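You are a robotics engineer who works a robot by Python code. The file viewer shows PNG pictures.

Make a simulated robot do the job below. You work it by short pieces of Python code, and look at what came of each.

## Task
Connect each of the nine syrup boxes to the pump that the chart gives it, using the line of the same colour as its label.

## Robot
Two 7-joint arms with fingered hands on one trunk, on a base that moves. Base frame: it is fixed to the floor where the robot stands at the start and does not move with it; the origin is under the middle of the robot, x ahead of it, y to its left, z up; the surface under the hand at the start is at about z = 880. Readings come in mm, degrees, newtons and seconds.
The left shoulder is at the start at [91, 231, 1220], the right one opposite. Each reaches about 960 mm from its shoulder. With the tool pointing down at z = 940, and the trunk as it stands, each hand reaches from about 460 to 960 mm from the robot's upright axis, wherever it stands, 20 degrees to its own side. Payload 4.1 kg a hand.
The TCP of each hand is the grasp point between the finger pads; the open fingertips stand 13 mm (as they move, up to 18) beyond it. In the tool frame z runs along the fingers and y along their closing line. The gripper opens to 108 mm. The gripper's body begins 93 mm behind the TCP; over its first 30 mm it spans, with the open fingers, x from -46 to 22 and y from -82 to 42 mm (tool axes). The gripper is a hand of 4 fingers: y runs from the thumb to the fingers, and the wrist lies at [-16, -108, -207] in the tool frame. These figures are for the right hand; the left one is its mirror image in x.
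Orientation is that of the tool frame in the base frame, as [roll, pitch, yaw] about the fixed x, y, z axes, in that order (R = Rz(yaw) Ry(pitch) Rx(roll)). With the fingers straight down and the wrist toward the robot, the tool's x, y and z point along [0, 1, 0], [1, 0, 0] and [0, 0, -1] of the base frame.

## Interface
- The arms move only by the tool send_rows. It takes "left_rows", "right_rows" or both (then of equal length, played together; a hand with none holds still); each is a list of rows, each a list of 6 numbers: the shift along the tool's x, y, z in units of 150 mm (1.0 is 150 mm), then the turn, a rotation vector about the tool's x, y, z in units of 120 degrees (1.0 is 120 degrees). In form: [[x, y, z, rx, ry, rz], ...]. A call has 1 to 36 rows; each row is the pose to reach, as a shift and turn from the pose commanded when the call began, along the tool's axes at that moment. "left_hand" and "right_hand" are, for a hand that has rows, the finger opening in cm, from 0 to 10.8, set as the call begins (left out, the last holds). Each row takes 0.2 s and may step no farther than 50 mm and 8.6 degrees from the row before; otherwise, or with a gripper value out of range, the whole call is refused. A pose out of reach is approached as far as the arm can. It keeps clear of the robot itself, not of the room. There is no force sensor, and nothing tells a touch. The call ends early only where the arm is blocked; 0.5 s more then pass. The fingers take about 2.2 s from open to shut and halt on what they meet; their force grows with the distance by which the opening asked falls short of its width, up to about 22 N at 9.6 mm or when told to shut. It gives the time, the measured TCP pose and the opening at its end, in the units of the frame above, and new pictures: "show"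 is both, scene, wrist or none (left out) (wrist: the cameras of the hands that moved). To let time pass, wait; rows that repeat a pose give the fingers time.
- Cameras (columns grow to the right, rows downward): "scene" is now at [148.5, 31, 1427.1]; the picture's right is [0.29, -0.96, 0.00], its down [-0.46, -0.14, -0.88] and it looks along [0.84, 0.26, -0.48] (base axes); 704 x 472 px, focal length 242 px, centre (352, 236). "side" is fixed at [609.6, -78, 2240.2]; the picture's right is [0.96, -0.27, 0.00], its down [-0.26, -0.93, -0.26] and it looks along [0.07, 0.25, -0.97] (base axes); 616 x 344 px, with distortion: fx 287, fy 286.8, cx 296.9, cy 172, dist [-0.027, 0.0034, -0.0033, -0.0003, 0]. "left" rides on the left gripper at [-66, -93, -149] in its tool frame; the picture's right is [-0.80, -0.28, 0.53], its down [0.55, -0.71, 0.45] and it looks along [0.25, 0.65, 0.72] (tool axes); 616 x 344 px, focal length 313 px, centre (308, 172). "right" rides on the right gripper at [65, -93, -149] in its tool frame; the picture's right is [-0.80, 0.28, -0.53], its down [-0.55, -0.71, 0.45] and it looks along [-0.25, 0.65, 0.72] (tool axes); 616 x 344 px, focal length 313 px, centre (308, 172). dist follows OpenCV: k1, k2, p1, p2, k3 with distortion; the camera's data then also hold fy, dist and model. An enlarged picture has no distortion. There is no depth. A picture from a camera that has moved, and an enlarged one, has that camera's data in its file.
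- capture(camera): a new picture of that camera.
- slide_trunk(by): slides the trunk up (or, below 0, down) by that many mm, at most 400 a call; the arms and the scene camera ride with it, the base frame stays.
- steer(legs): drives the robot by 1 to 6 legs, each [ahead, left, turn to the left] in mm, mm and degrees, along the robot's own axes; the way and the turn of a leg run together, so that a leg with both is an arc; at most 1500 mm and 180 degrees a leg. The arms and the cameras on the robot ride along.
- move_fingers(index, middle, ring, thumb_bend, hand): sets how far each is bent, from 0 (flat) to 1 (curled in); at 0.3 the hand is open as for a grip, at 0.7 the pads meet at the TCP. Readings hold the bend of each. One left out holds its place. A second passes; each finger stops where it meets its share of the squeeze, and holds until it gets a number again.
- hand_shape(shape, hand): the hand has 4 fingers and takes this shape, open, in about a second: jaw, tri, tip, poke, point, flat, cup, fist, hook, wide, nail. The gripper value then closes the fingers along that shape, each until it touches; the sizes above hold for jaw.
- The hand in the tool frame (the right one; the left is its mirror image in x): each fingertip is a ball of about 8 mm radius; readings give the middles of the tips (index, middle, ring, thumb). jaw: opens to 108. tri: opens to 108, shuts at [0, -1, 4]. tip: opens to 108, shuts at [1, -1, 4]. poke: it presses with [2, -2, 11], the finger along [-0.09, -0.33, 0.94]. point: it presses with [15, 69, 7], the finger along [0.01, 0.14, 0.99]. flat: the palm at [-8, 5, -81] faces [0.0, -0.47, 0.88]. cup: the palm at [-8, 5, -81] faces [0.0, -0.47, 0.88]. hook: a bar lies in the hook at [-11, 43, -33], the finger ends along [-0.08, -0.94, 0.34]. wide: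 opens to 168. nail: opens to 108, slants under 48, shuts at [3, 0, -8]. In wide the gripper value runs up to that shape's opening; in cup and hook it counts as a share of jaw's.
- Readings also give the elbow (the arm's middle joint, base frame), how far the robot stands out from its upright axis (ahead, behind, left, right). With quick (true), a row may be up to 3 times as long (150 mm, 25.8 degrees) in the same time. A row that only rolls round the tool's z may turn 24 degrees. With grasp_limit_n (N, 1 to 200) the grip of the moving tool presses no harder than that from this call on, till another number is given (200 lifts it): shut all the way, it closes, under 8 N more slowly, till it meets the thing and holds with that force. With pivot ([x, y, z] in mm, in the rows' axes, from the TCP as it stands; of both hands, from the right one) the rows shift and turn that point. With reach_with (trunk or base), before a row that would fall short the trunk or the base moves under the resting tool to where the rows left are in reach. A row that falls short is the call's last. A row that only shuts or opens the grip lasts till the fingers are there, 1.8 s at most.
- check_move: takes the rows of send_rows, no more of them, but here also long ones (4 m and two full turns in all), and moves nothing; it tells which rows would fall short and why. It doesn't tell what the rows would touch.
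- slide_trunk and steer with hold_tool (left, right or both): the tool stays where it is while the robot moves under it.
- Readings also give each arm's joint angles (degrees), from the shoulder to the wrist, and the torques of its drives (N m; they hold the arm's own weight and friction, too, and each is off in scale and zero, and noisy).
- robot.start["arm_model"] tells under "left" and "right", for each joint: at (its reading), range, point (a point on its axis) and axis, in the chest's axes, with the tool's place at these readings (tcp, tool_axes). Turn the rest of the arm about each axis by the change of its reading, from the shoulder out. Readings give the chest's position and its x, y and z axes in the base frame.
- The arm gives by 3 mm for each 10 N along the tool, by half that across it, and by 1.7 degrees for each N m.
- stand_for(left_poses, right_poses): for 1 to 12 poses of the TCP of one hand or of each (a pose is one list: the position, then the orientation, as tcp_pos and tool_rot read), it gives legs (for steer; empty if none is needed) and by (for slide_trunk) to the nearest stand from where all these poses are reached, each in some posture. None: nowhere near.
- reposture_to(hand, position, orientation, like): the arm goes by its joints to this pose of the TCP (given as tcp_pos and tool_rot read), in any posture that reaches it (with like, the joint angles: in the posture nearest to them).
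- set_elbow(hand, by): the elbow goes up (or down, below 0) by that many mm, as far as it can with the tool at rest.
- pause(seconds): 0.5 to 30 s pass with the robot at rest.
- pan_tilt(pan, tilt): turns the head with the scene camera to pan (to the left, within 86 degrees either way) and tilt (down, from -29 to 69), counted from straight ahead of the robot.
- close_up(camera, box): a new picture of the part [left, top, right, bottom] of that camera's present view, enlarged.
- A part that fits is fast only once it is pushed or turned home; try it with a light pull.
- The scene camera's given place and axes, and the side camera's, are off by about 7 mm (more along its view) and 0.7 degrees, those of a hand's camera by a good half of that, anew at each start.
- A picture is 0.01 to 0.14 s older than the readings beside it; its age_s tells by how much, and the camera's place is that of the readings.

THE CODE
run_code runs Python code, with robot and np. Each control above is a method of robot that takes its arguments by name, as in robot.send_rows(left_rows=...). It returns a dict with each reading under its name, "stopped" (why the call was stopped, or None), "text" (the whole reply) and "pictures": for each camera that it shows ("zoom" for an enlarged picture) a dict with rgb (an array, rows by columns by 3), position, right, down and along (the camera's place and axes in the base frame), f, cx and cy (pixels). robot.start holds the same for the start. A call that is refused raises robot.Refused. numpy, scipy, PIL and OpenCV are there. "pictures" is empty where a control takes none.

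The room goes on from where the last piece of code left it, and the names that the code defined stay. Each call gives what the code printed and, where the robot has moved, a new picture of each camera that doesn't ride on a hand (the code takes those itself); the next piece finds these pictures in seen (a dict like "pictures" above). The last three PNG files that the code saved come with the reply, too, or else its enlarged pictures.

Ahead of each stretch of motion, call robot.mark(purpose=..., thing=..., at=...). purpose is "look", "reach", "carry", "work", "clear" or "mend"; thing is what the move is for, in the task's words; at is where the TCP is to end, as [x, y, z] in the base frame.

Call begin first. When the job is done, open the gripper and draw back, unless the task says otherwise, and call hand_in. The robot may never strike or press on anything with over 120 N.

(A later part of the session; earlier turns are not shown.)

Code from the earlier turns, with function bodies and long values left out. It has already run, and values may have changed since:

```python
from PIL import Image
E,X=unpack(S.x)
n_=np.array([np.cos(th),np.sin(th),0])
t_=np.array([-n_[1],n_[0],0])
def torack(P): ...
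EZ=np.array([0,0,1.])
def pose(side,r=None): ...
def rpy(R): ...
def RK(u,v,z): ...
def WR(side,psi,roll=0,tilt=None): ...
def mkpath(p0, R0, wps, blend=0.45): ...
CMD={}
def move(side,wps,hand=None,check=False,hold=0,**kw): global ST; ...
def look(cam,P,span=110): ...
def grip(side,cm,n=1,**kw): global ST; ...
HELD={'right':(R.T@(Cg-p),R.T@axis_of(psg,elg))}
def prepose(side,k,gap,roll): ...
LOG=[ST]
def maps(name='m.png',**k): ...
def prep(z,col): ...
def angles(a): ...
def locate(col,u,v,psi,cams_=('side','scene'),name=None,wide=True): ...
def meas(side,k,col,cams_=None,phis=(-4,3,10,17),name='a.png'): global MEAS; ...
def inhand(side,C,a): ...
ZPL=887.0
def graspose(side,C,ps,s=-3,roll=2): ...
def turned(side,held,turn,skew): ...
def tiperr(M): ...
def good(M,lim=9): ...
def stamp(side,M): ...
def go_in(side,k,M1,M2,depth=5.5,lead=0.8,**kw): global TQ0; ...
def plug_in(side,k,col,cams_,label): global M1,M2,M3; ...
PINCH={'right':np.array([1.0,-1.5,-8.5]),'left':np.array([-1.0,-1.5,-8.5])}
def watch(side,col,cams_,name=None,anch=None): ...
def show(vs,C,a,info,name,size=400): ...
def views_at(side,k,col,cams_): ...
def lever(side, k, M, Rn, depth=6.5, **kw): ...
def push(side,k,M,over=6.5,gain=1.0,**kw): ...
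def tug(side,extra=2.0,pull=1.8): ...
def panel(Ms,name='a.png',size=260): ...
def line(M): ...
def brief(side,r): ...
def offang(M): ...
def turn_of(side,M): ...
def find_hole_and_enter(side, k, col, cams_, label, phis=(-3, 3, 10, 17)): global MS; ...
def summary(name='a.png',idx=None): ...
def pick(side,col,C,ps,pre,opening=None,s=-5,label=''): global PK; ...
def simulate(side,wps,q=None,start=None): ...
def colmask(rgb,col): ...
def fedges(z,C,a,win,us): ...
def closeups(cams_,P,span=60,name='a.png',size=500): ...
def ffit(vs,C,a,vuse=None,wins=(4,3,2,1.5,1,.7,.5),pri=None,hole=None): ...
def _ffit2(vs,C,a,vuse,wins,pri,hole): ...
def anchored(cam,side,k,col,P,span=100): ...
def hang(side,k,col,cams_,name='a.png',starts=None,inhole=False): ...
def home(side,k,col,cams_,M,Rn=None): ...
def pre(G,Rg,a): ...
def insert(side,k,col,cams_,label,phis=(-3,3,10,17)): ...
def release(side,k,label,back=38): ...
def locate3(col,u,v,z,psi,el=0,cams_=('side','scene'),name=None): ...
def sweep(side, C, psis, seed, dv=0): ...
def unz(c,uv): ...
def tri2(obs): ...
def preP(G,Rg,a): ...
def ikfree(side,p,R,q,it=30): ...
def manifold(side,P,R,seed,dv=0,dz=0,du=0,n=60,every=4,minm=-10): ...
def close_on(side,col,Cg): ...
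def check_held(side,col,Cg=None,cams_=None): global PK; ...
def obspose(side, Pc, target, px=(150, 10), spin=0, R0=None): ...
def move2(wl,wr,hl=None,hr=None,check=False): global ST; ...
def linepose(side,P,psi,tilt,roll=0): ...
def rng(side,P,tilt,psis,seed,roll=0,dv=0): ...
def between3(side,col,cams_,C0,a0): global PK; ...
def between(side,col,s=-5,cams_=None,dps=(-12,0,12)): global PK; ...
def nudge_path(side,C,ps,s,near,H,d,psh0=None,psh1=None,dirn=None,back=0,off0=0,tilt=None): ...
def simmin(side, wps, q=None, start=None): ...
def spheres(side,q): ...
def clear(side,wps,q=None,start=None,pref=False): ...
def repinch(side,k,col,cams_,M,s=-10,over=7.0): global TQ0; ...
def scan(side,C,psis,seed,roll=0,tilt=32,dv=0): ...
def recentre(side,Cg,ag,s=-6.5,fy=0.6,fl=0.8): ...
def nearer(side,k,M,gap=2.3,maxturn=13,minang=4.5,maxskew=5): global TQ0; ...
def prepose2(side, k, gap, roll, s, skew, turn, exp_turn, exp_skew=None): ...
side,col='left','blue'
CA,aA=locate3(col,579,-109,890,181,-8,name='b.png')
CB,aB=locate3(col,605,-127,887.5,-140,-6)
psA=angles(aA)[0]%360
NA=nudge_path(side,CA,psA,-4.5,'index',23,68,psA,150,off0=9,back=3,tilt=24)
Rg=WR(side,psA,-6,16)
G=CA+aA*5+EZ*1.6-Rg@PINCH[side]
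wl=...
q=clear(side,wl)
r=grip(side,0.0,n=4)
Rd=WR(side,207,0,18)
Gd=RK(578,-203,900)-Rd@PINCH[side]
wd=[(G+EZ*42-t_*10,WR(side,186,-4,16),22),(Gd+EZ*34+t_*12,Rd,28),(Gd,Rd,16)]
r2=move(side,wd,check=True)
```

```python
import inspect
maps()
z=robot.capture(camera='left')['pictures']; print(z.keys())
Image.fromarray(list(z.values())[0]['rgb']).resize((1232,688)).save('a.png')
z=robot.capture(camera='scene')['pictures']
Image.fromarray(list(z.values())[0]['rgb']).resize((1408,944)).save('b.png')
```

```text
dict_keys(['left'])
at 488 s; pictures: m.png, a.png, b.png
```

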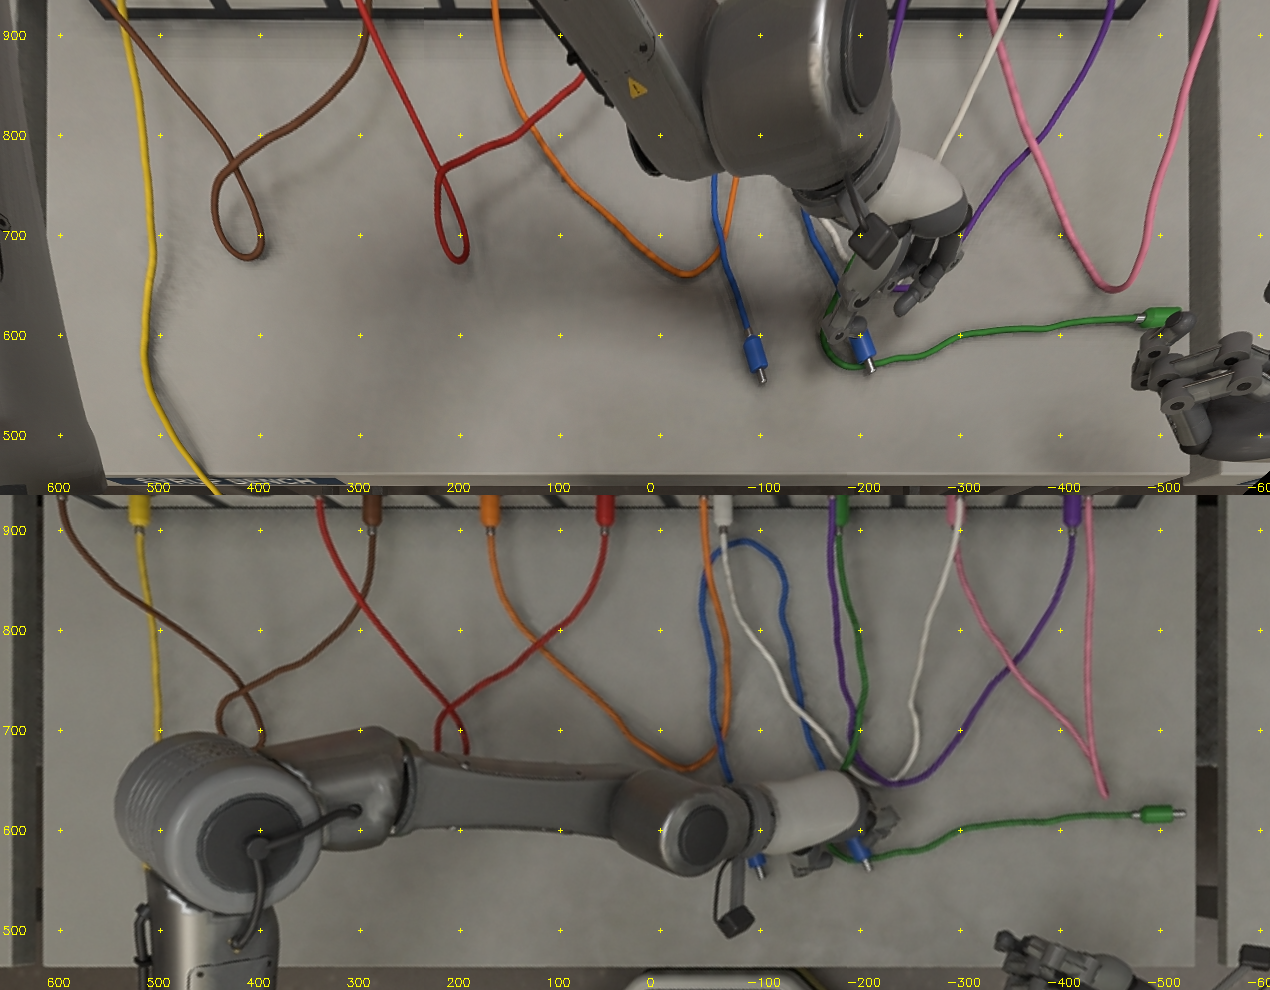

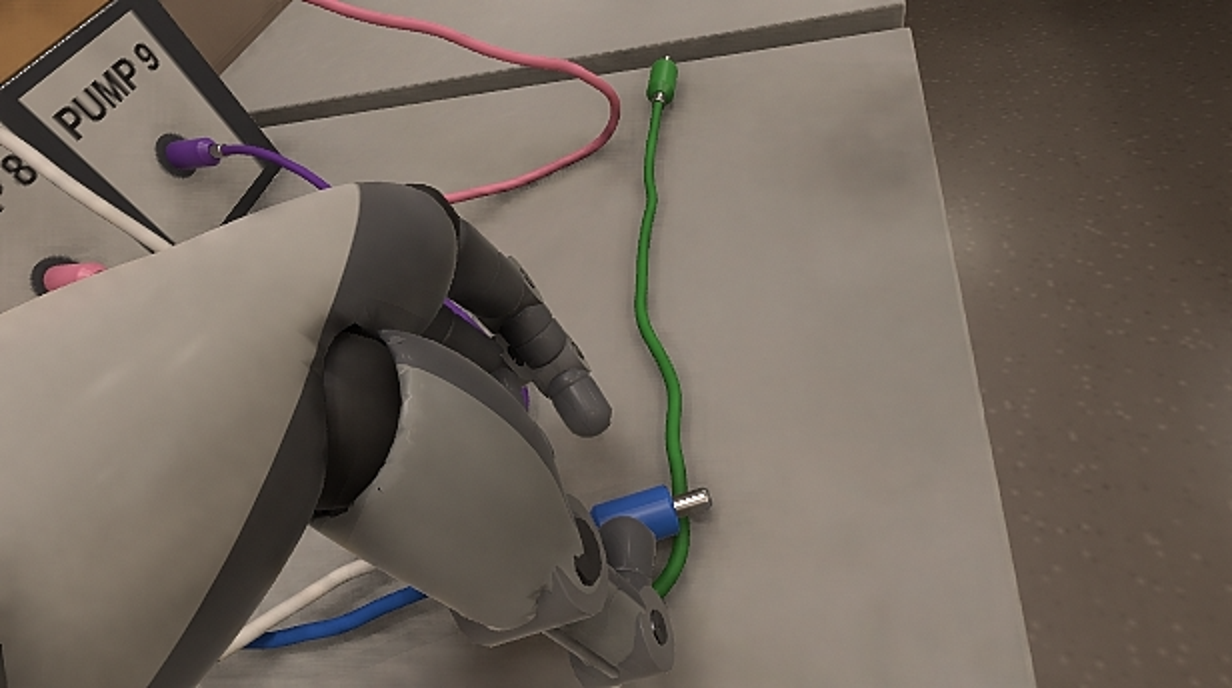

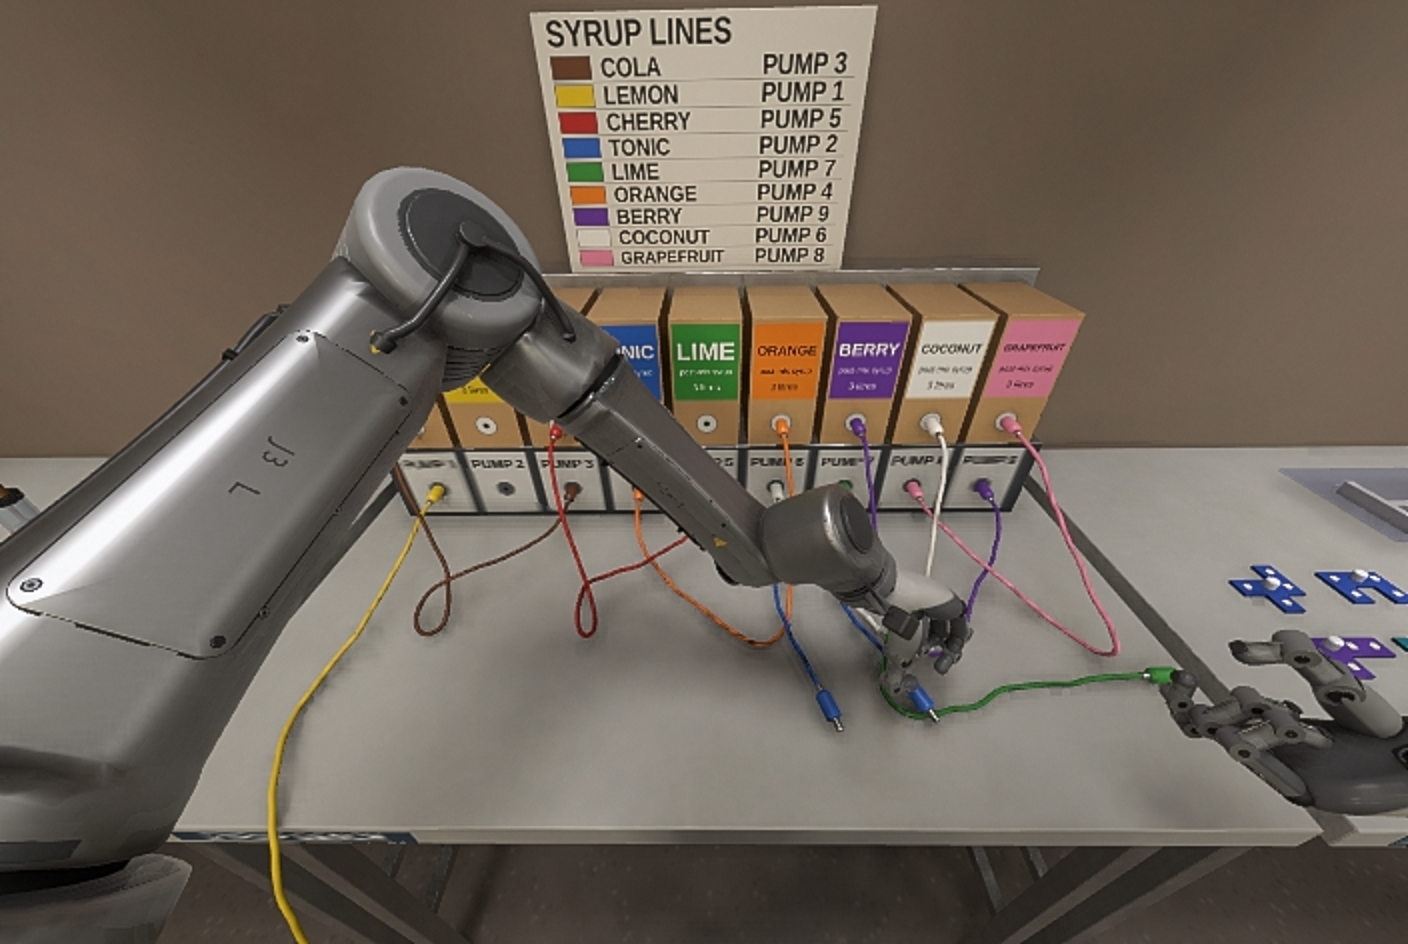

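```python
C,ps=locate('blue',580,-95,195,cams_=('scene','side'),name='a.png')
ps=ps%360
G,R=graspose('left',C,ps,s=-6,roll=0)
print(torack(G).round(1), torack(CMD['left'][0]).round(1))
```

```text
blue [579.9 -94.1 887.1] -163.6 inliers [144, 31]
[582.5 -94.9 880.6] [ 577.2 -190.1  941.6]
at 488 s; pictures: a.png
```

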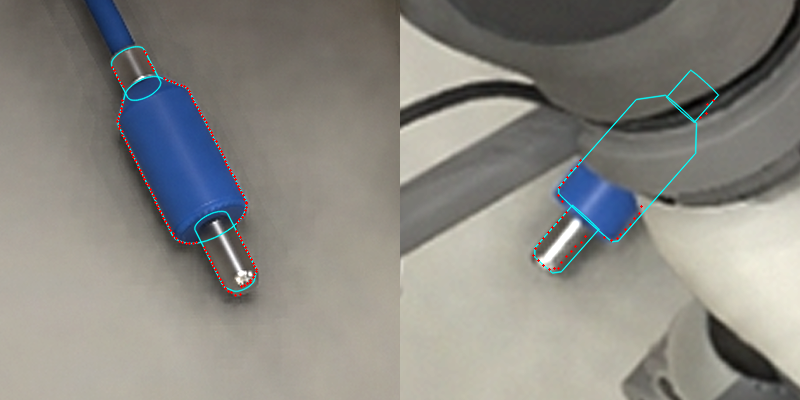

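```python
wps=[(G+EZ*55,R,35),(G+EZ*12,R,20),(G,R,10)]
clear('left',wps)
robot.mark(purpose='reach',thing='blue line, first end',at=G.round().tolist())
move('left',wps)
ok,Cg,ag=between('left','blue',s=-6); print(ok)
panel([PK],'b.png',400)
```

```text
margin 27 q [91, 30, -117, 97, -5, 18, 124] | rack clearance,row,part (201, 3, 0) | table (33, 6, 9)
left t 490.0 at [582.6 -94.9 882.6] lag [0.1 0.  2. ] open 29.8 q [92, 30, -117, 98, -5, 18, 124] 
  between [127] vs pinch along,up,y [ 8.  -3.4  0.1] turned -0.3 skew 0.1 [578.  -94.7 886.9] -163.5
True
at 490 s; pictures: scene, side, b.png
```

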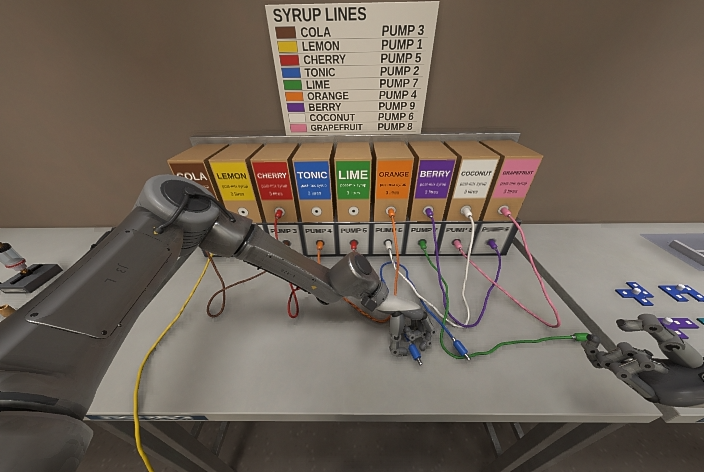

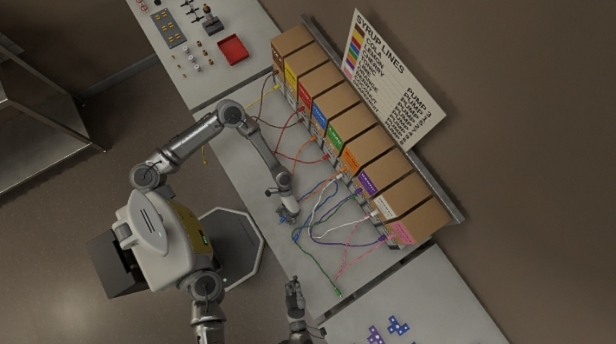

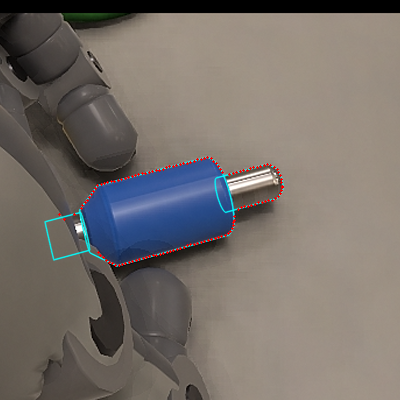

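```python
ok=close_on('left','blue',Cg); print(ok)
wps=[(RK(590,-85,950),WR('left',192,0),22),(RK(630,40,1040),WR('left',150,0),40),(RK(650,300,1120),WR('left',112,0,40),45),(RK(650,560,1190),WR('left',95,0,45),30)]
q=clear('left',wps); move('left',wps,check=True)
```

```text
left t 491.5 at [582.7 -94.8 881.3] lag [0.2 0.1 0.7] open 13.7 q [92, 30, -117, 98, -5, 18, 124] 
   tips [-3.6, 13.2, -8.3] [-0.7, -14.7, -9.2]
  held [110] vs pinch along,up,y [ 9.6 -2.   0.8] turned -0.6 skew -2.6
True
margin -11 q [119, 69, -130, 73, -79, 126, 25] | rack clearance,row,part (40, 12, 0) | table (44, 0, 9)
25 left hand would fall short: row 22, 23, 24, 25 (row 22: joint 3, 6 at its end (1 is at the shoulder); short by 20.0 mm and 1.0 degrees; another posture of the arm reaches the last pose; with reach_with the robot looks for a place from which the rows are in reach)
left fingertips at the last pose, as now bent (base frame): [[450.0, 716.0, 1198.0], [482.0, 682.0, 1224.0], [491.0, 666.0, 1217.0], [477.0, 725.0, 1197.0]]
at 492 s; pictures: scene, side, 2243_zoom.png
```

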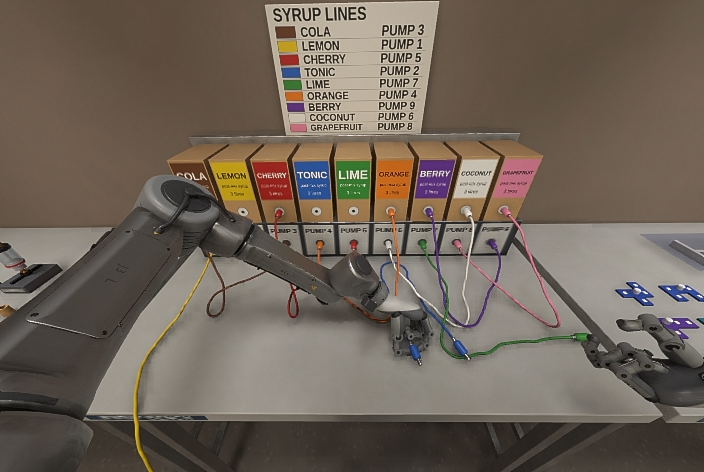

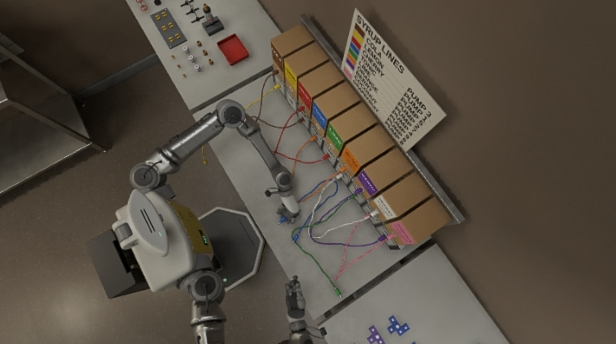

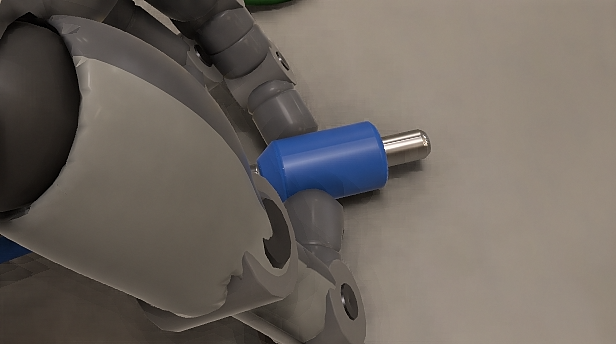

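```python
Pi,Ri=prepose('left',('p',2) if ('p',2) in X else 'p2',8,45); print(list(X.keys())[:3], torack(Pi).round())
k=('p',2) if ('p',2) in X else 'p2'
import io,contextlib
res=[]
for ps_ in (55,70,85):
  for rl in (-20,0,25,45):
    for tl in (32,50):
      for Pf in [(660,570,1150)]:
        wps=[(RK(590,-85,950),WR('left',192,0),22),(RK(630,40,1030),WR('left',150,0),45),(RK(650,300,1090),WR('left',(ps_+150)/2-5,rl*.5,(32+tl)/2),48),(RK(*Pf),WR('left',ps_,rl,tl),48)]
        b=io.StringIO()
        with contextlib.redirect_stdout(b): clear('left',wps,pref=True)
        print(ps_,rl,tl,b.getvalue().strip())
```

```text
['b1', 'p1', 'b2'] [880. 374. 934.]
55 -20 32 margin 0 q [124, 69, -137, 89, -94, 115, -10] | rack clearance,row,part (34, 13, 0) | table (43, 0, 9)
55 -20 50 margin 0 q [124, 67, -138, 100, -104, 115, 7] | rack clearance,row,part (31, 12, 0) | table (43, 0, 9)
55 0 32 margin 2 q [121, 82, -122, 95, -97, 112, -4] | rack clearance,row,part (45, 11, 0) | table (43, 0, 9)
55 0 50 margin 1 q [123, 79, -127, 104, -106, 111, 14] | rack clearance,row,part (40, 12, 0) | table (43, 0, 9)
55 25 32 margin 10 q [112, 98, -103, 103, -97, 101, 3] | rack clearance,row,part (54, 10, 0) | table (43, 0, 9)
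55 25 50 margin 7 q [116, 94, -110, 111, -108, 103, 23] | rack clearance,row,part (50, 11, 0) | table (43, 0, 9)
55 45 32 margin 15 q [102, 109, -91, 108, -94, 84, 6] | rack clearance,row,part (58, 9, 0) | table (44, 0, 9)
55 45 50 margin 12 q [108, 104, -98, 116, -108, 91, 30] | rack clearance,row,part (55, 10, 0) | table (43, 0, 9)
70 -20 32 margin 0 q [123, 62, -145, 77, -81, 115, -7] | rack clearance,row,part (32, 13, 0) | table (43, 0, 9)
70 -20 50 margin 0 q [123, 60, -145, 87, -90, 115, 9] | rack clearance,row,part (27, 13, 0) | table (43, 0, 9)
70 0 32 margin 0 q [120, 77, -125, 85, -88, 115, 5] | rack clearance,row,part (44, 12, 0) | table (43, 0, 9)
70 0 50 margin 0 q [121, 73, -130, 93, -95, 114, 21] | rack clearance,row,part (38, 12, 0) | table (43, 0, 9)
70 25 32 margin 9 q [114, 92, -108, 98, -92, 105, 16] | rack clearance,row,part (54, 10, 0) | table (43, 0, 9)
70 25 50 margin 6 q [118, 86, -116, 103, -100, 107, 35] | rack clearance,row,part (50, 10, 0) | table (43, 0, 9)
70 45 32 margin 15 q [105, 104, -95, 107, -95, 91, 23] | rack clearance,row,part (58, 9, 0) | table (44, 0, 9)
70 45 50 margin 12 q [112, 96, -104, 111, -105, 98, 45] | rack clearance,row,part (55, 10, 0) | table (43, 0, 9)
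85 -20 32 margin 0 q [119, 58, -147, 65, -69, 115, -5] | rack clearance,row,part (30, 13, 0) | table (44, 0, 9)
85 -20 50 margin 0 q [119, 55, -147, 73, -78, 115, 9] | rack clearance,row,part (24, 12, 0) | table (44, 0, 9)
85 0 32 margin 0 q [120, 72, -132, 76, -77, 115, 12] | rack clearance,row,part (43, 12, 0) | table (44, 0, 9)
85 0 50 margin 0 q [120, 66, -137, 81, -83, 115, 26] | rack clearance,row,part (35, 12, 0) | table (44, 0, 9)
85 25 32 margin 7 q [115, 88, -112, 91, -87, 107, 28] | rack clearance,row,part (54, 10, 0) | table (44, 0, 9)
85 25 50 margin 5 q [118, 80, -120, 93, -92, 110, 44] | rack clearance,row,part (48, 11, 0) | table (44, 0, 9)
85 45 32 margin 14 q [109, 98, -99, 104, -94, 96, 39] | rack clearance,row,part (58, 9, 0) | table (44, 0, 9)
85 45 50 margin 11 q [114, 89, -110, 104, -100, 102, 58] | rack clearance,row,part (55, 10, 0) | table (44, 0, 9)
at 492 s; pictures: none, as the robot has not moved
```

```python
wps=[(RK(585,-85,950),WR('left',190,0),22),(RK(590,40,1030),WR('left',148,18),42),(RK(615,300,1090),WR('left',110,45,35),45),(RK(660,570,1150),WR('left',85,55,38),32)]
q=clear('left',wps,pref=True); q2=clear('left',wps); move('left',wps,check=True)
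Pi,Ri=prepose('left','p2',8,45)
wps2=[(RK(690,450,1060),WR('left',35,48),40),(RK(780,385,990),Ri,40),(Pi-n_*45,Ri,30),(Pi,Ri,20)]
clear('left',wps2,q=q,start=wps[-1][:2],pref=True);
```

```text
margin 18 q [105, 100, -95, 110, -101, 93, 51] | rack clearance,row,part (112, 8, 1) | table (44, 0, 9)
margin -10 q [153, 90, -157, 108, -92, 75, 54] | rack clearance,row,part (120, 8, 0) | table (44, 0, 9)
25 every row is in reach
left fingertips at the last pose, as now bent (base frame): [[454.0, 731.0, 1144.0], [447.0, 689.0, 1176.0], [456.0, 672.0, 1176.0], [470.0, 733.0, 1167.0]]
margin 23 q [70, 69, -78, 77, -93, 55, -41] | rack clearance,row,part (33, 17, 7) | table (55, 15, 9)
at 492 s; pictures: scene, side
```

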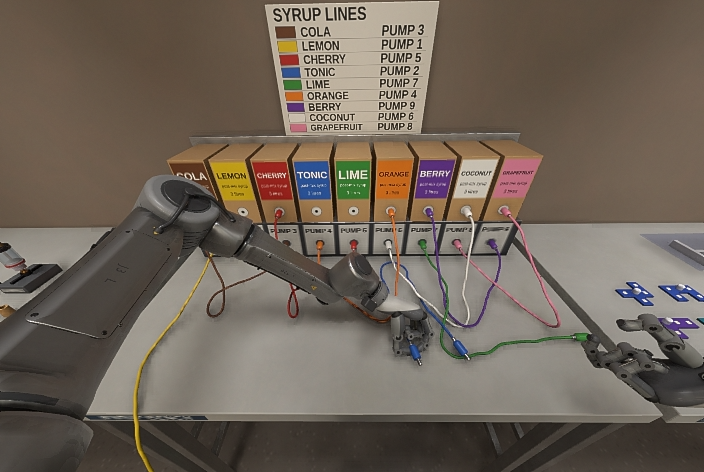

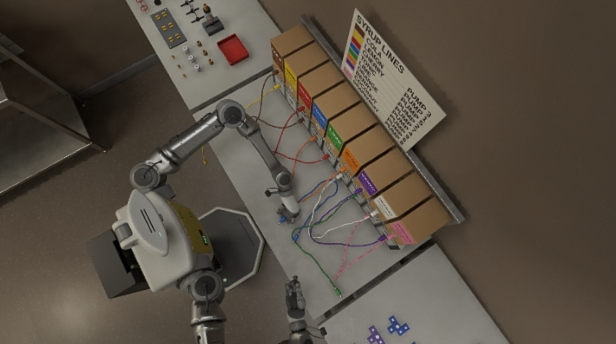

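```python
robot.mark(purpose='carry',thing='blue line to pump 2',at=wps[-1][0].round().tolist())
move('left',wps)
maps()
z=robot.capture(camera='right')['pictures']
Image.fromarray(list(z.values())[0]['rgb']).resize((1232,688)).save('a.png')
z=robot.capture(camera='left')['pictures']
Image.fromarray(list(z.values())[0]['rgb']).save('b.png')
```

```text
left t 497.2 at [ 658.4  570.6 1150.5] lag [-1.6  0.6  0.5] open 12.9 q [129, 99, -123, 111, -99, 88, 53]
at 498 s; pictures: scene, side, m.png, a.png, b.png
```

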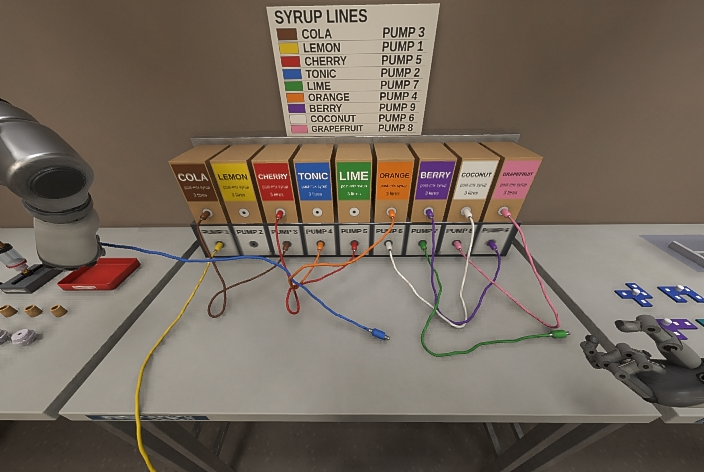

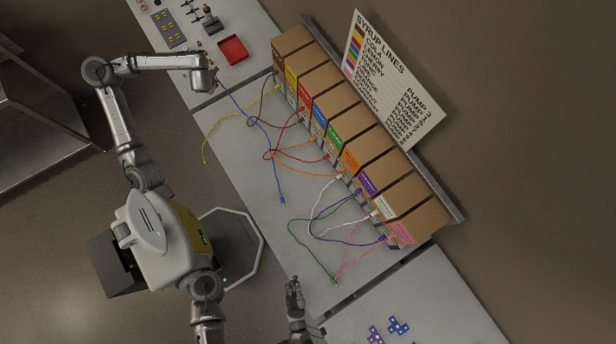

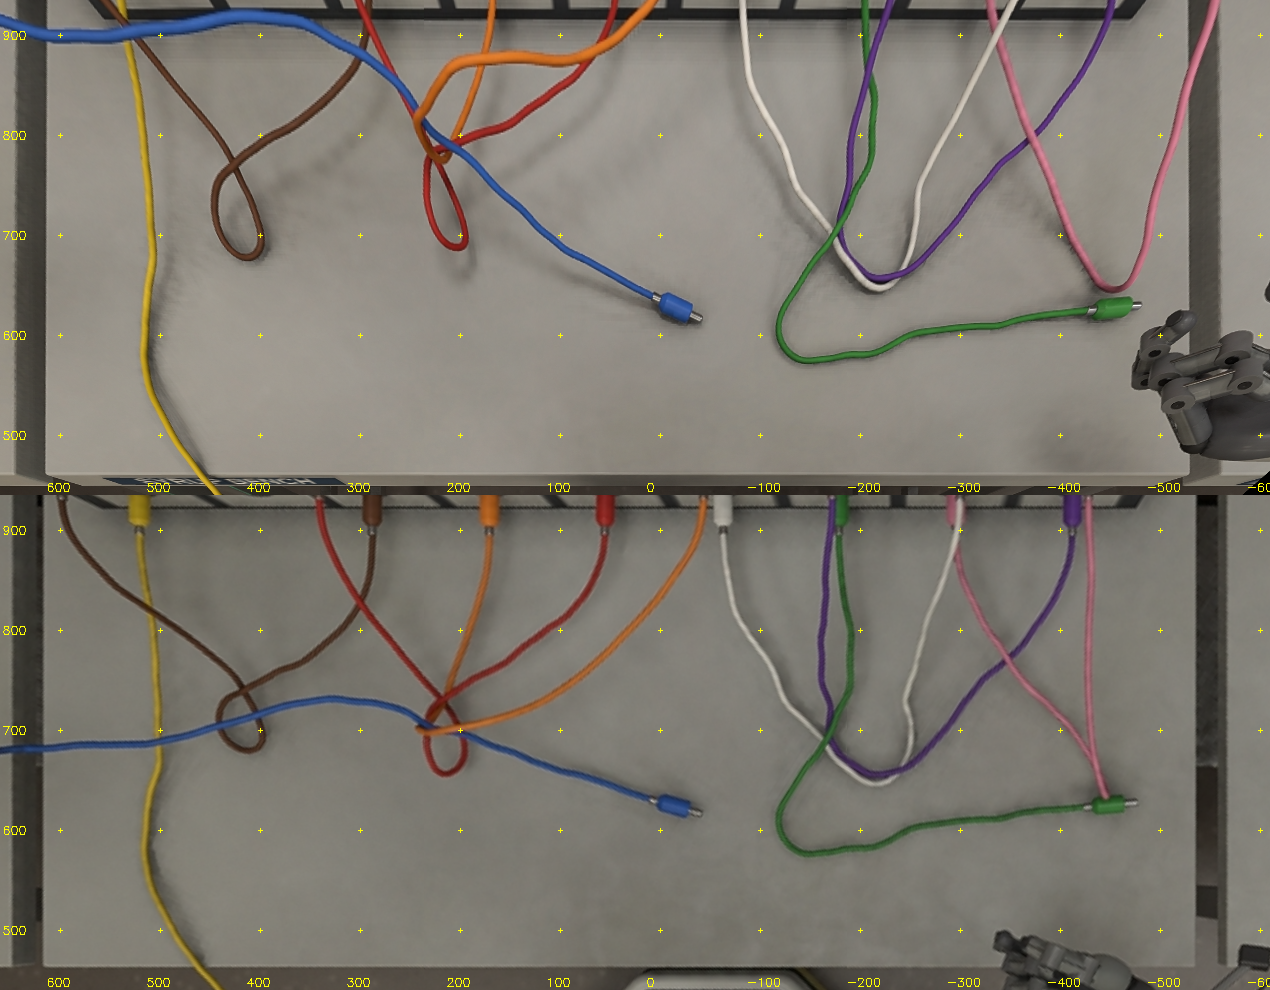

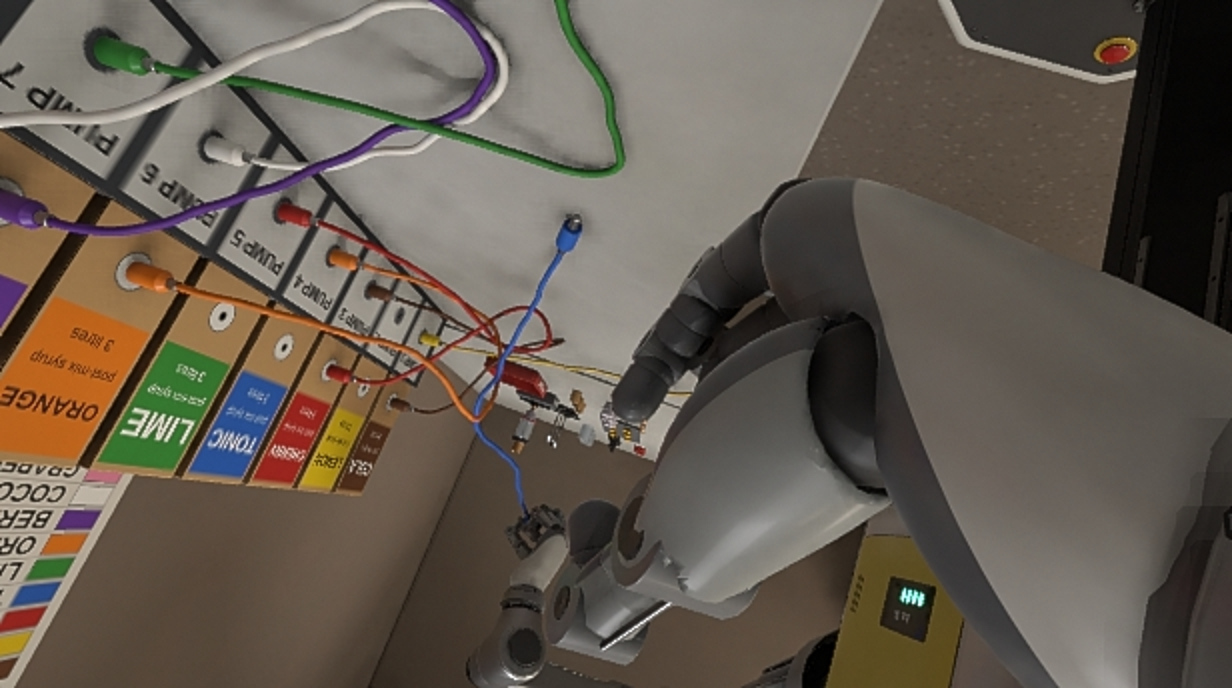

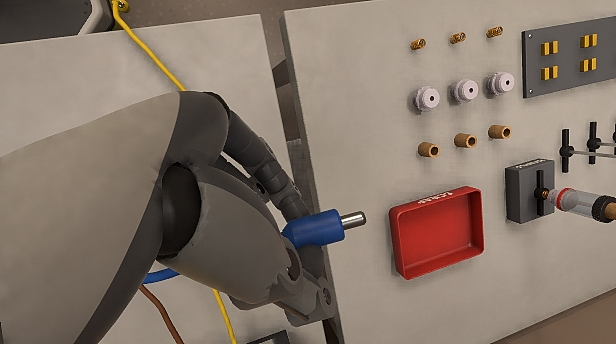

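```python
p,R=pose('left'); c,a_=HELD['left']
vs=[prep(look('left',p+R@c,90),'blue')]; out=[]
for tn in (-20,-10,0,10,20):
  for sk in (-15,0,15):
    c2,a2=turned('left',(c,a_),tn,sk); C0=p+R@c2
    out.append(ffit(vs,C0,R@a2,pri=[(R[:,1],C0,0.3)],wins=(4,3,2,1.5,1,.7,.5)))
Cg,ag,inl,info=max(out,key=lambda o:sum(o[2])); PK=dict(vs=vs,C=Cg,a=ag,info=info); print(inl,inhand('left',Cg,ag)); panel([PK],'b.png',400)
```

```text
[116] vs pinch along,up,y [8.5 1.8 1.9] turned 11.5 skew -5.1
at 501 s; pictures: b.png
```

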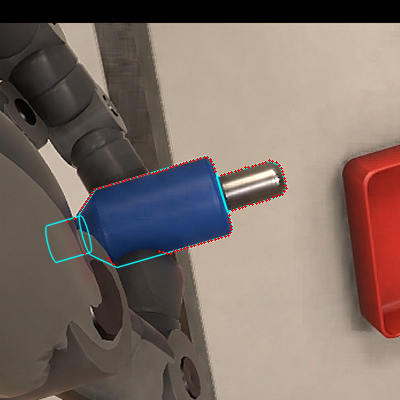

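```python
Pi,Ri=prepose2('left','p2',10,44,-8.5,-4,4,14)
wps2=[(RK(690,450,1090),WR('left',35,48),42),(RK(775,385,1010),Ri,40),(Pi-n_*45+EZ*6,Ri,30),(Pi,Ri,20)]
clear('left',wps2,pref=True); clear('left',wps2)
r=move('left',wps2,check=True)
```

```text
margin 26 q [71, 67, -79, 75, -90, 58, -45] | rack clearance,row,part (21, 18, 7) | table (53, 18, 9)
margin 22 q [93, 65, -119, 76, -67, 40, -49] | rack clearance,row,part (21, 18, 7) | table (53, 18, 9)
19 every row is in reach
left fingertips at the last pose, as now bent (base frame): [[728.0, 620.0, 926.0], [690.0, 627.0, 970.0], [673.0, 618.0, 970.0], [734.0, 602.0, 945.0]]
at 502 s; pictures: scene, side
```

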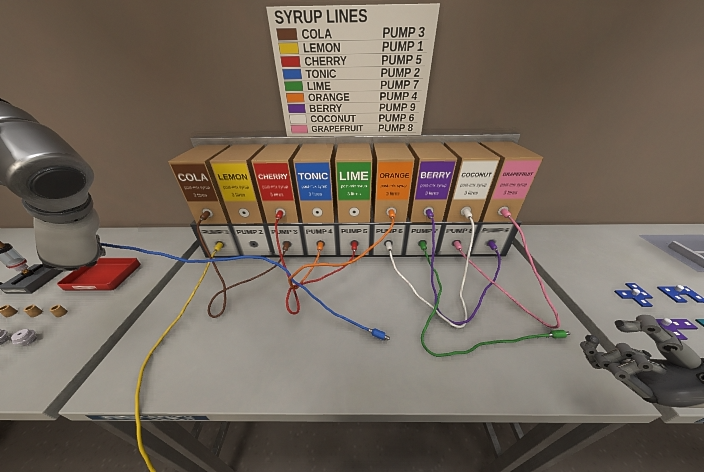

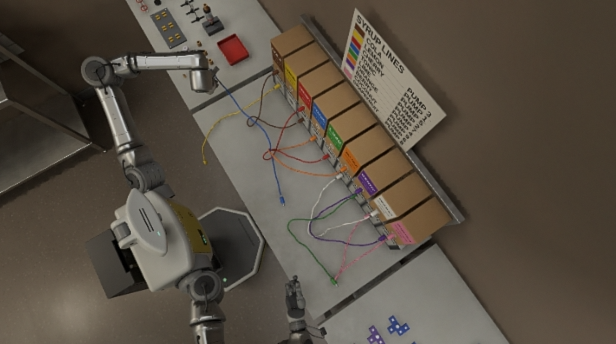

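```python
for rl in (38,44,50):
  for sk,tn in ((-4,4),(-4,0),(0,0),(-2,-3)):
    Pi,Ri=prepose2('left','p2',10,rl,-8.5,sk,tn,14,-4)
    wps2=[(RK(690,450,1090),WR('left',35,48),42),(RK(775,385,1010),Ri,40),(Pi-n_*45+EZ*6,Ri,30),(Pi,Ri,20)]
    print(rl,sk,tn,end=' '); clear('left',wps2,pref=True)
```

```text
38 -4 4 margin 26 q [74, 66, -82, 76, -96, 61, -41] | rack clearance,row,part (21, 18, 7) | table (59, 18, 9)
38 -4 0 margin 26 q [74, 67, -82, 79, -100, 59, -34] | rack clearance,row,part (31, 17, 7) | table (55, 17, 9)
38 0 0 margin 26 q [72, 68, -81, 80, -102, 56, -36] | rack clearance,row,part (38, 18, 7) | table (51, 18, 9)
38 -2 -3 margin 26 q [73, 67, -82, 82, -104, 56, -30] | rack clearance,row,part (42, 17, 7) | table (49, 17, 9)
44 -4 4 margin 26 q [71, 67, -79, 75, -90, 58, -45] | rack clearance,row,part (21, 18, 7) | table (53, 18, 9)
44 -4 0 margin 26 q [71, 68, -80, 78, -94, 56, -38] | rack clearance,row,part (31, 17, 7) | table (50, 17, 9)
44 0 0 margin 26 q [69, 69, -78, 79, -95, 52, -41] | rack clearance,row,part (38, 18, 7) | table (46, 18, 9)
44 -2 -3 margin 26 q [70, 69, -79, 80, -98, 52, -34] | rack clearance,row,part (42, 17, 7) | table (45, 17, 9)
50 -4 4 margin 26 q [68, 68, -77, 73, -84, 56, -49] | rack clearance,row,part (21, 18, 7) | table (48, 18, 9)
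50 -4 0 margin 26 q [68, 69, -78, 76, -88, 53, -43] | rack clearance,row,part (31, 17, 7) | table (44, 17, 9)
50 0 0 margin 26 q [67, 70, -76, 77, -88, 49, -45] | rack clearance,row,part (38, 18, 7) | table (40, 18, 9)
50 -2 -3 margin 26 q [68, 70, -77, 79, -92, 49, -38] | rack clearance,row,part (42, 17, 7) | table (39, 17, 9)
at 502 s; pictures: none, as the robot has not moved
```

```python
Pi,Ri=prepose2('left','p2',10,44,-8.5,-1,0,14,-4)
wps2=[(RK(690,450,1090),WR('left',35,48),42),(RK(775,385,1010),Ri,40),(Pi-n_*45+EZ*6,Ri,30),(Pi,Ri,20)]
robot.mark(purpose='carry',thing='blue line to pump 2',at=Pi.round().tolist())
move('left',wps2)
M=stamp('left',meas('left','p2','blue',['left','right','side','scene'],phis=(3,10,17,24,31))); MS=[M]; summary()
maps()
```

```text
left t 507.2 at [879.9 369.4 927.3] lag [-0.3  1.5  1.7] open 11.2 q [94, 67, -119, 80, -75, 35, -41] 
   ['left:p2/70', 'right:p2/72', 'side:p2/48', 'scene:p2/49'] | tip [-13.1   5.    4.6] yaw,pitch [ 7.3 13.6] inl [115, 85, 46, 46] vs pinch along,up,y [5.7 5.9 3.7] turned 14.9 skew -5.3
at 507 s; pictures: scene, side, a.png, m.png
```

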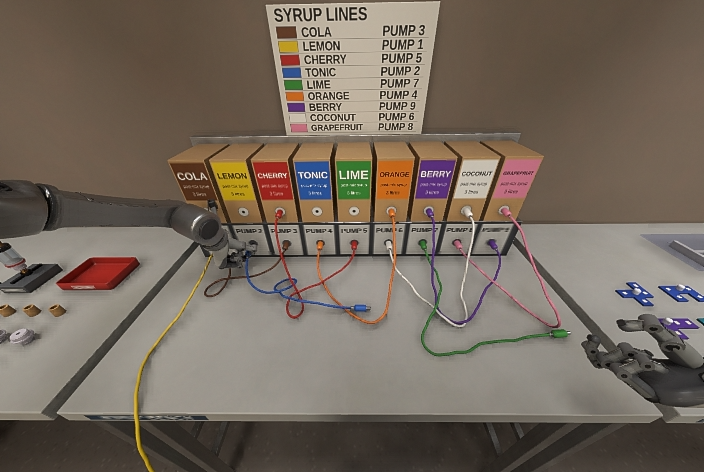

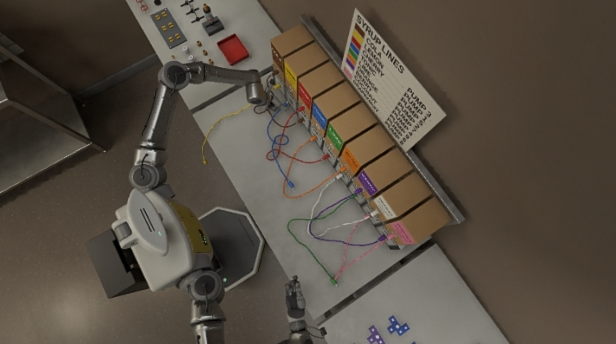

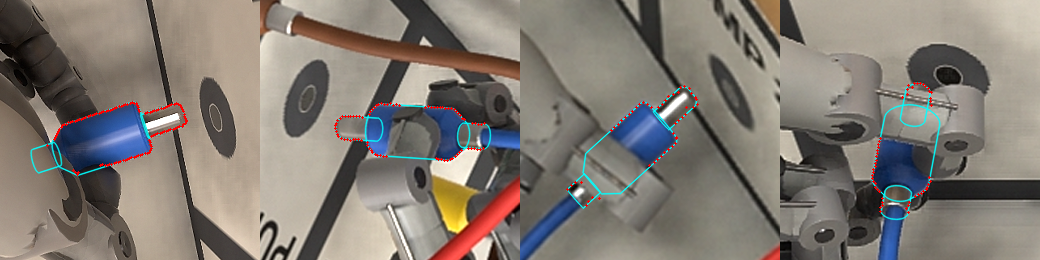

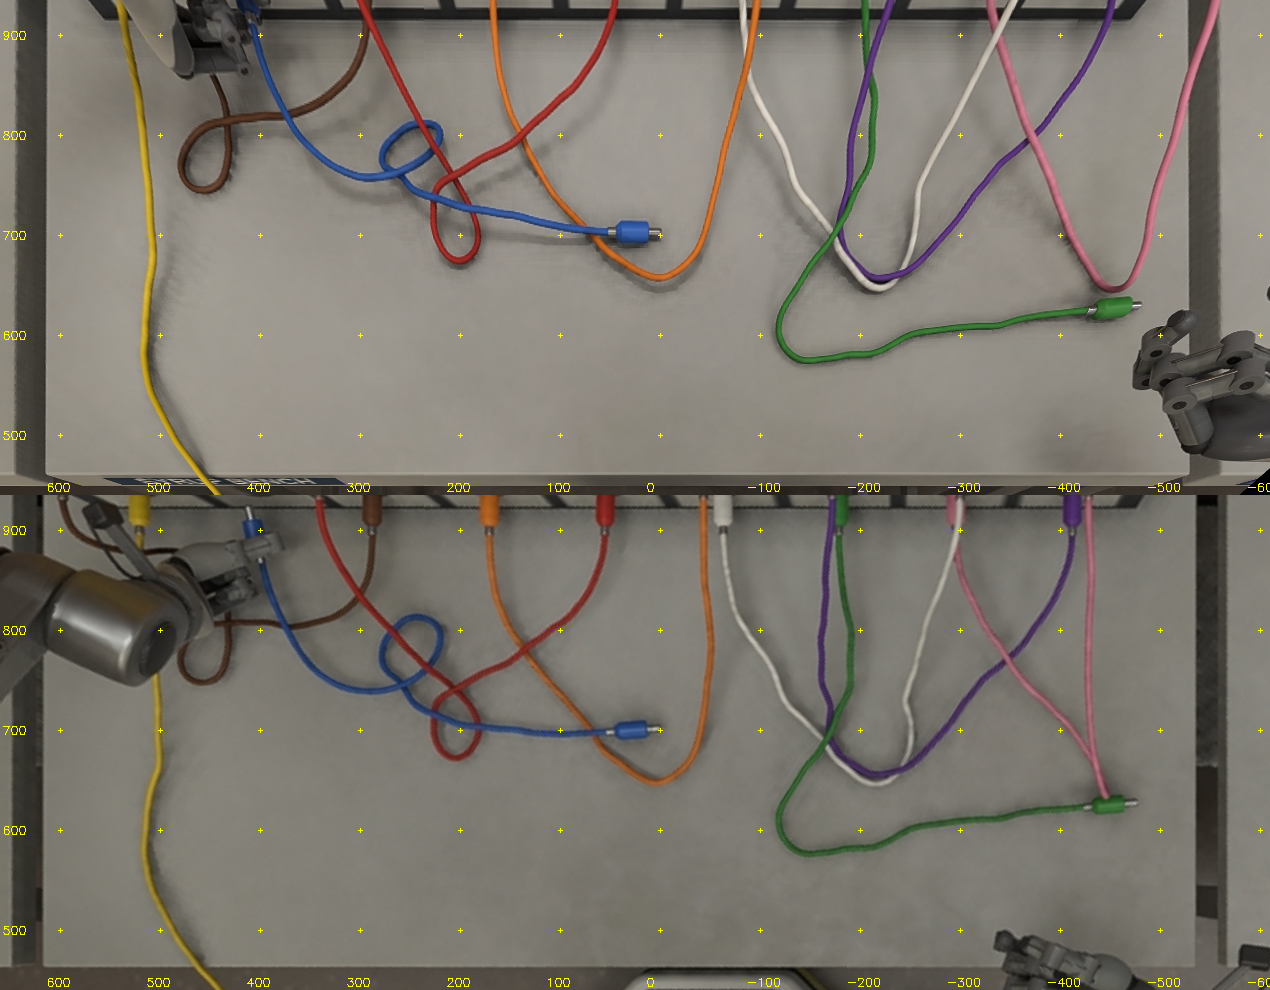

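```python
M=insert('left','p2','blue',['left','right','side','scene'],'blue line to pump 2',phis=(10,15,20))
```

```text
left t 508.0 at [889.6 361.9 923.6] lag [ 0.1 -0.2  0.3] open 11.4 q [93, 64, -117, 75, -70, 40, -45] 
   tips [[-3.1, 12.2, -8.4], [-0.8, -13.4, -10.5]] force [-1.   0.8  2.4]
left t 509.3 at [895.  362.  924.3] lag [-0.1  0.4 -1.3] open 9.9 q [93, 64, -117, 74, -70, 41, -46] 
   tips [[-2.9, 11.7, -6.4], [-0.9, -13.2, -9.6]] force [ 3.7 -0.3 -0.7]
left t 510.6 at [897.1 364.7 927.3] lag [-1.7 -3.1 -2.1] open 0.0 q [92, 64, -116, 73, -69, 42, -47] 
   tips [[-2.7, 5.6, -8.1], [-1.9, -7.2, -10.6]] force [11.2  9.8  5. ]
left t 512.4 at [913.6 362.  925.1] lag [-1.6 -4.2 -2.8] open 0.0 q [91, 62, -115, 69, -67, 43, -49] 
   tips [[-4.2, 4.0, -7.3], [-2.1, -6.1, -8.8]] force [ 9.3 11.2  9.1]
   ['left:p2/72', 'right:p2/72', 'side:p2/44', 'scene:p2/49'] | tip [-13.1   5.1   4.7] yaw,pitch [ 7.5 13.7] inl [115, 84, 46, 49] vs pinch along,up,y [5.7 5.9 3.7] turned 15.1 skew -5.2
   ['left:p2/63', 'right:p2/66', 'side:p2/38', 'scene:b2/72'] | tip [-2.6  0.  -1.6] yaw,pitch [8.8 7.9] inl [106, 74, 42, 45] vs pinch along,up,y [5.5 7.3 4.6] turned 14.6 skew -3.8
   ['left:p2/60', 'right:p2/63', 'side:p2/42', 'scene:b2/72'] | tip [ 2.1 -0.3  0.1] yaw,pitch [9.3 7.5] inl [69, 57, 27, 36] vs pinch along,up,y [4.7 7.7 3.3] turned 14.5 skew -3.1
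   ['left:p2/61', 'right:p2/64', 'side:p2/44', 'scene:b2/72'] | tip [ 3.9 -0.3  0.5] yaw,pitch [-3.2 -3. ] inl [83, 40, 28, 20] vs pinch along,up,y [ 3.6 12.1  4.2] turned -1.4 skew -4.9
   ['left:p2/42', 'right:b2/54', 'side:p2/38', 'scene:b2/72'] | tip [12.6  0.3 -0.7] yaw,pitch [ 1.7 -3.2] inl [59, 46, 23, 24] vs pinch along,up,y [-4.2 13.1  4.6] turned 1.7 skew -1.3
NOT YET
at 512 s; pictures: scene, side, a.png
```

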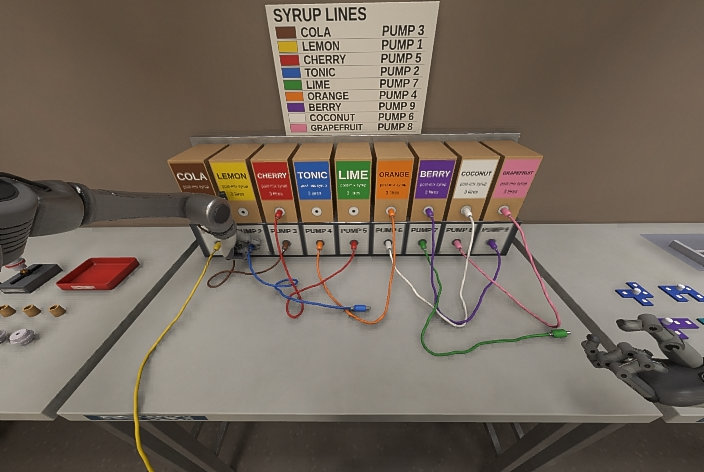

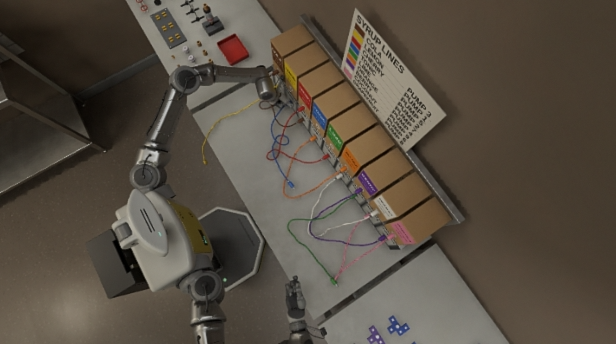

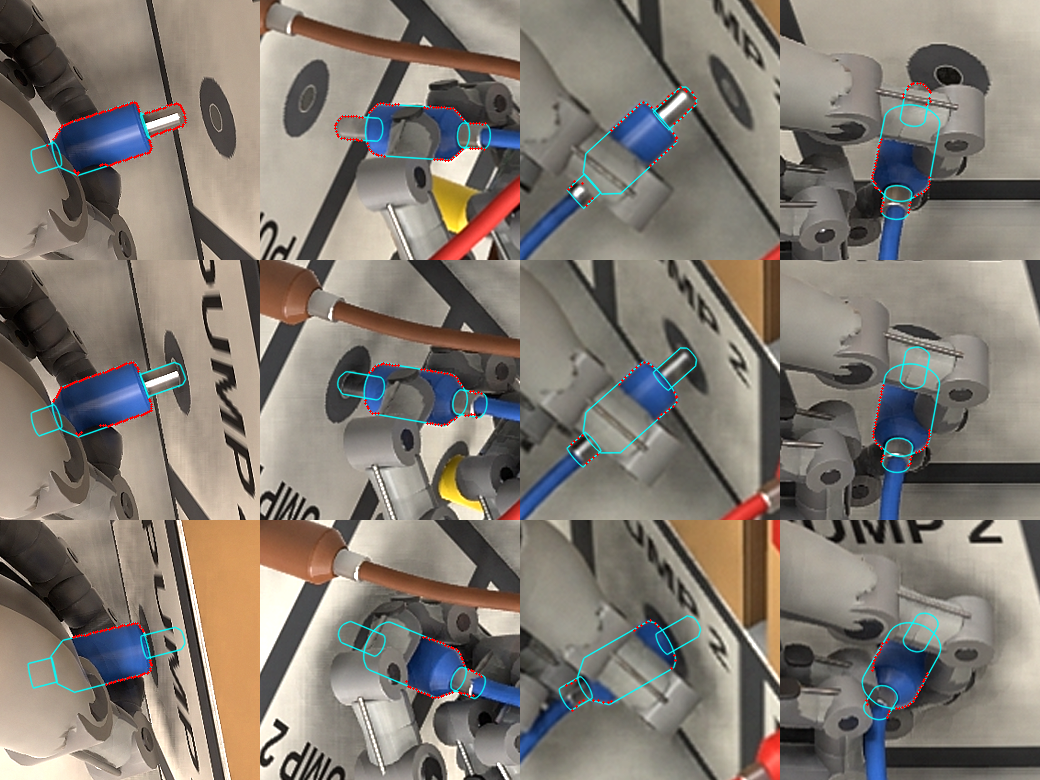

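```python
print(torack(pose('left')[0]).round(1), torack(X['p2']).round(1))
```

```text
[913.6 362.  925.1] [922.9 379.  937.7]
at 512 s; pictures: none, as the robot has not moved
```

```python
M=repinch('left','p2','blue',['left','right','side','scene'],MS[-1]); print(M is not None)
if M is not None: panel([M],'a.png',260) if False else None
closeups(['left','right','side'],X['p2']-n_*15,80,'a.png',400)
```

```text
left t 513.0 at [913.1 360.8 925.3] lag [-0.6 -1.2  0.2] open 0.0 q [91, 62, -115, 69, -67, 42, -49] 
   tips [[-4.2, 4.0, -7.3], [-2.1, -6.1, -8.8]] force [3.2 5.3 4.3]
left t 514.4 at [911.4 363.6 929.7] lag [-2.2  1.6  4.6] open 28.9 q [92, 62, -115, 69, -67, 43, -49] 
   tips [-0.6, 22.6, -7.5] [-0.2, -20.9, -8.7]
left t 515.5 at [901.4 372.9 935.7] lag [1.3 0.5 0.8] open 25.3 q [92, 65, -116, 72, -68, 42, -48] 
left t 517.5 at [899.7 372.4 934.8] lag [-0.3 -0.  -0.1] open 13.7 q [92, 64, -116, 72, -68, 43, -48] 
   tips [-4.3, 13.0, -8.9] [-0.5, -13.7, -10.1]
   ['left loose', 'right:p2/54', 'side:p2/39', 'scene:b2/72'] | tip [12.8 -0.1  0.1] yaw,pitch [0.1 0.4] inl [82, 69, 26, 29] vs pinch along,up,y [10.5 -0.8  3.6] turned 2.8 skew -5.2
left t 518.6 at [902.6 373.1 934.5] lag [-5.7  0.6 -0.6] open 13.6 q [92, 64, -115, 71, -68, 43, -49] 
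   tips [[-4.3, 13.0, -8.9], [-0.5, -13.7, -10.1]] force [21.   2.6 -2.7]
   ['left:p2/50', 'right:p2/54', 'side:p2/41', 'scene:b2/72'] | tip [13.9 -0.1  0.1] yaw,pitch [-0.4  0.3] inl [76, 69, 24, 31] vs pinch along,up,y [ 8.8 -1.   3.2] turned 2.3 skew -5.6
left t 520.0 at [900.8 371.8 934.5] lag [ 1.6 -0.6 -0.6] open 13.3 q [92, 65, -115, 72, -69, 43, -48] 
   tips [[-4.3, 13.0, -8.9], [-0.5, -13.7, -10.1]] force [-2.5 -0.7 -0.4]
   ['left:p2/52', 'right:p2/54', 'side:p2/36', 'scene:b2/72'] | tip [14.  -0.   0.2] yaw,pitch [0.  0.6] inl [82, 68, 24, 32] vs pinch along,up,y [10.6 -0.2  3.9] turned 2.9 skew -5.3
True
at 520 s; pictures: scene, side, a.png
```

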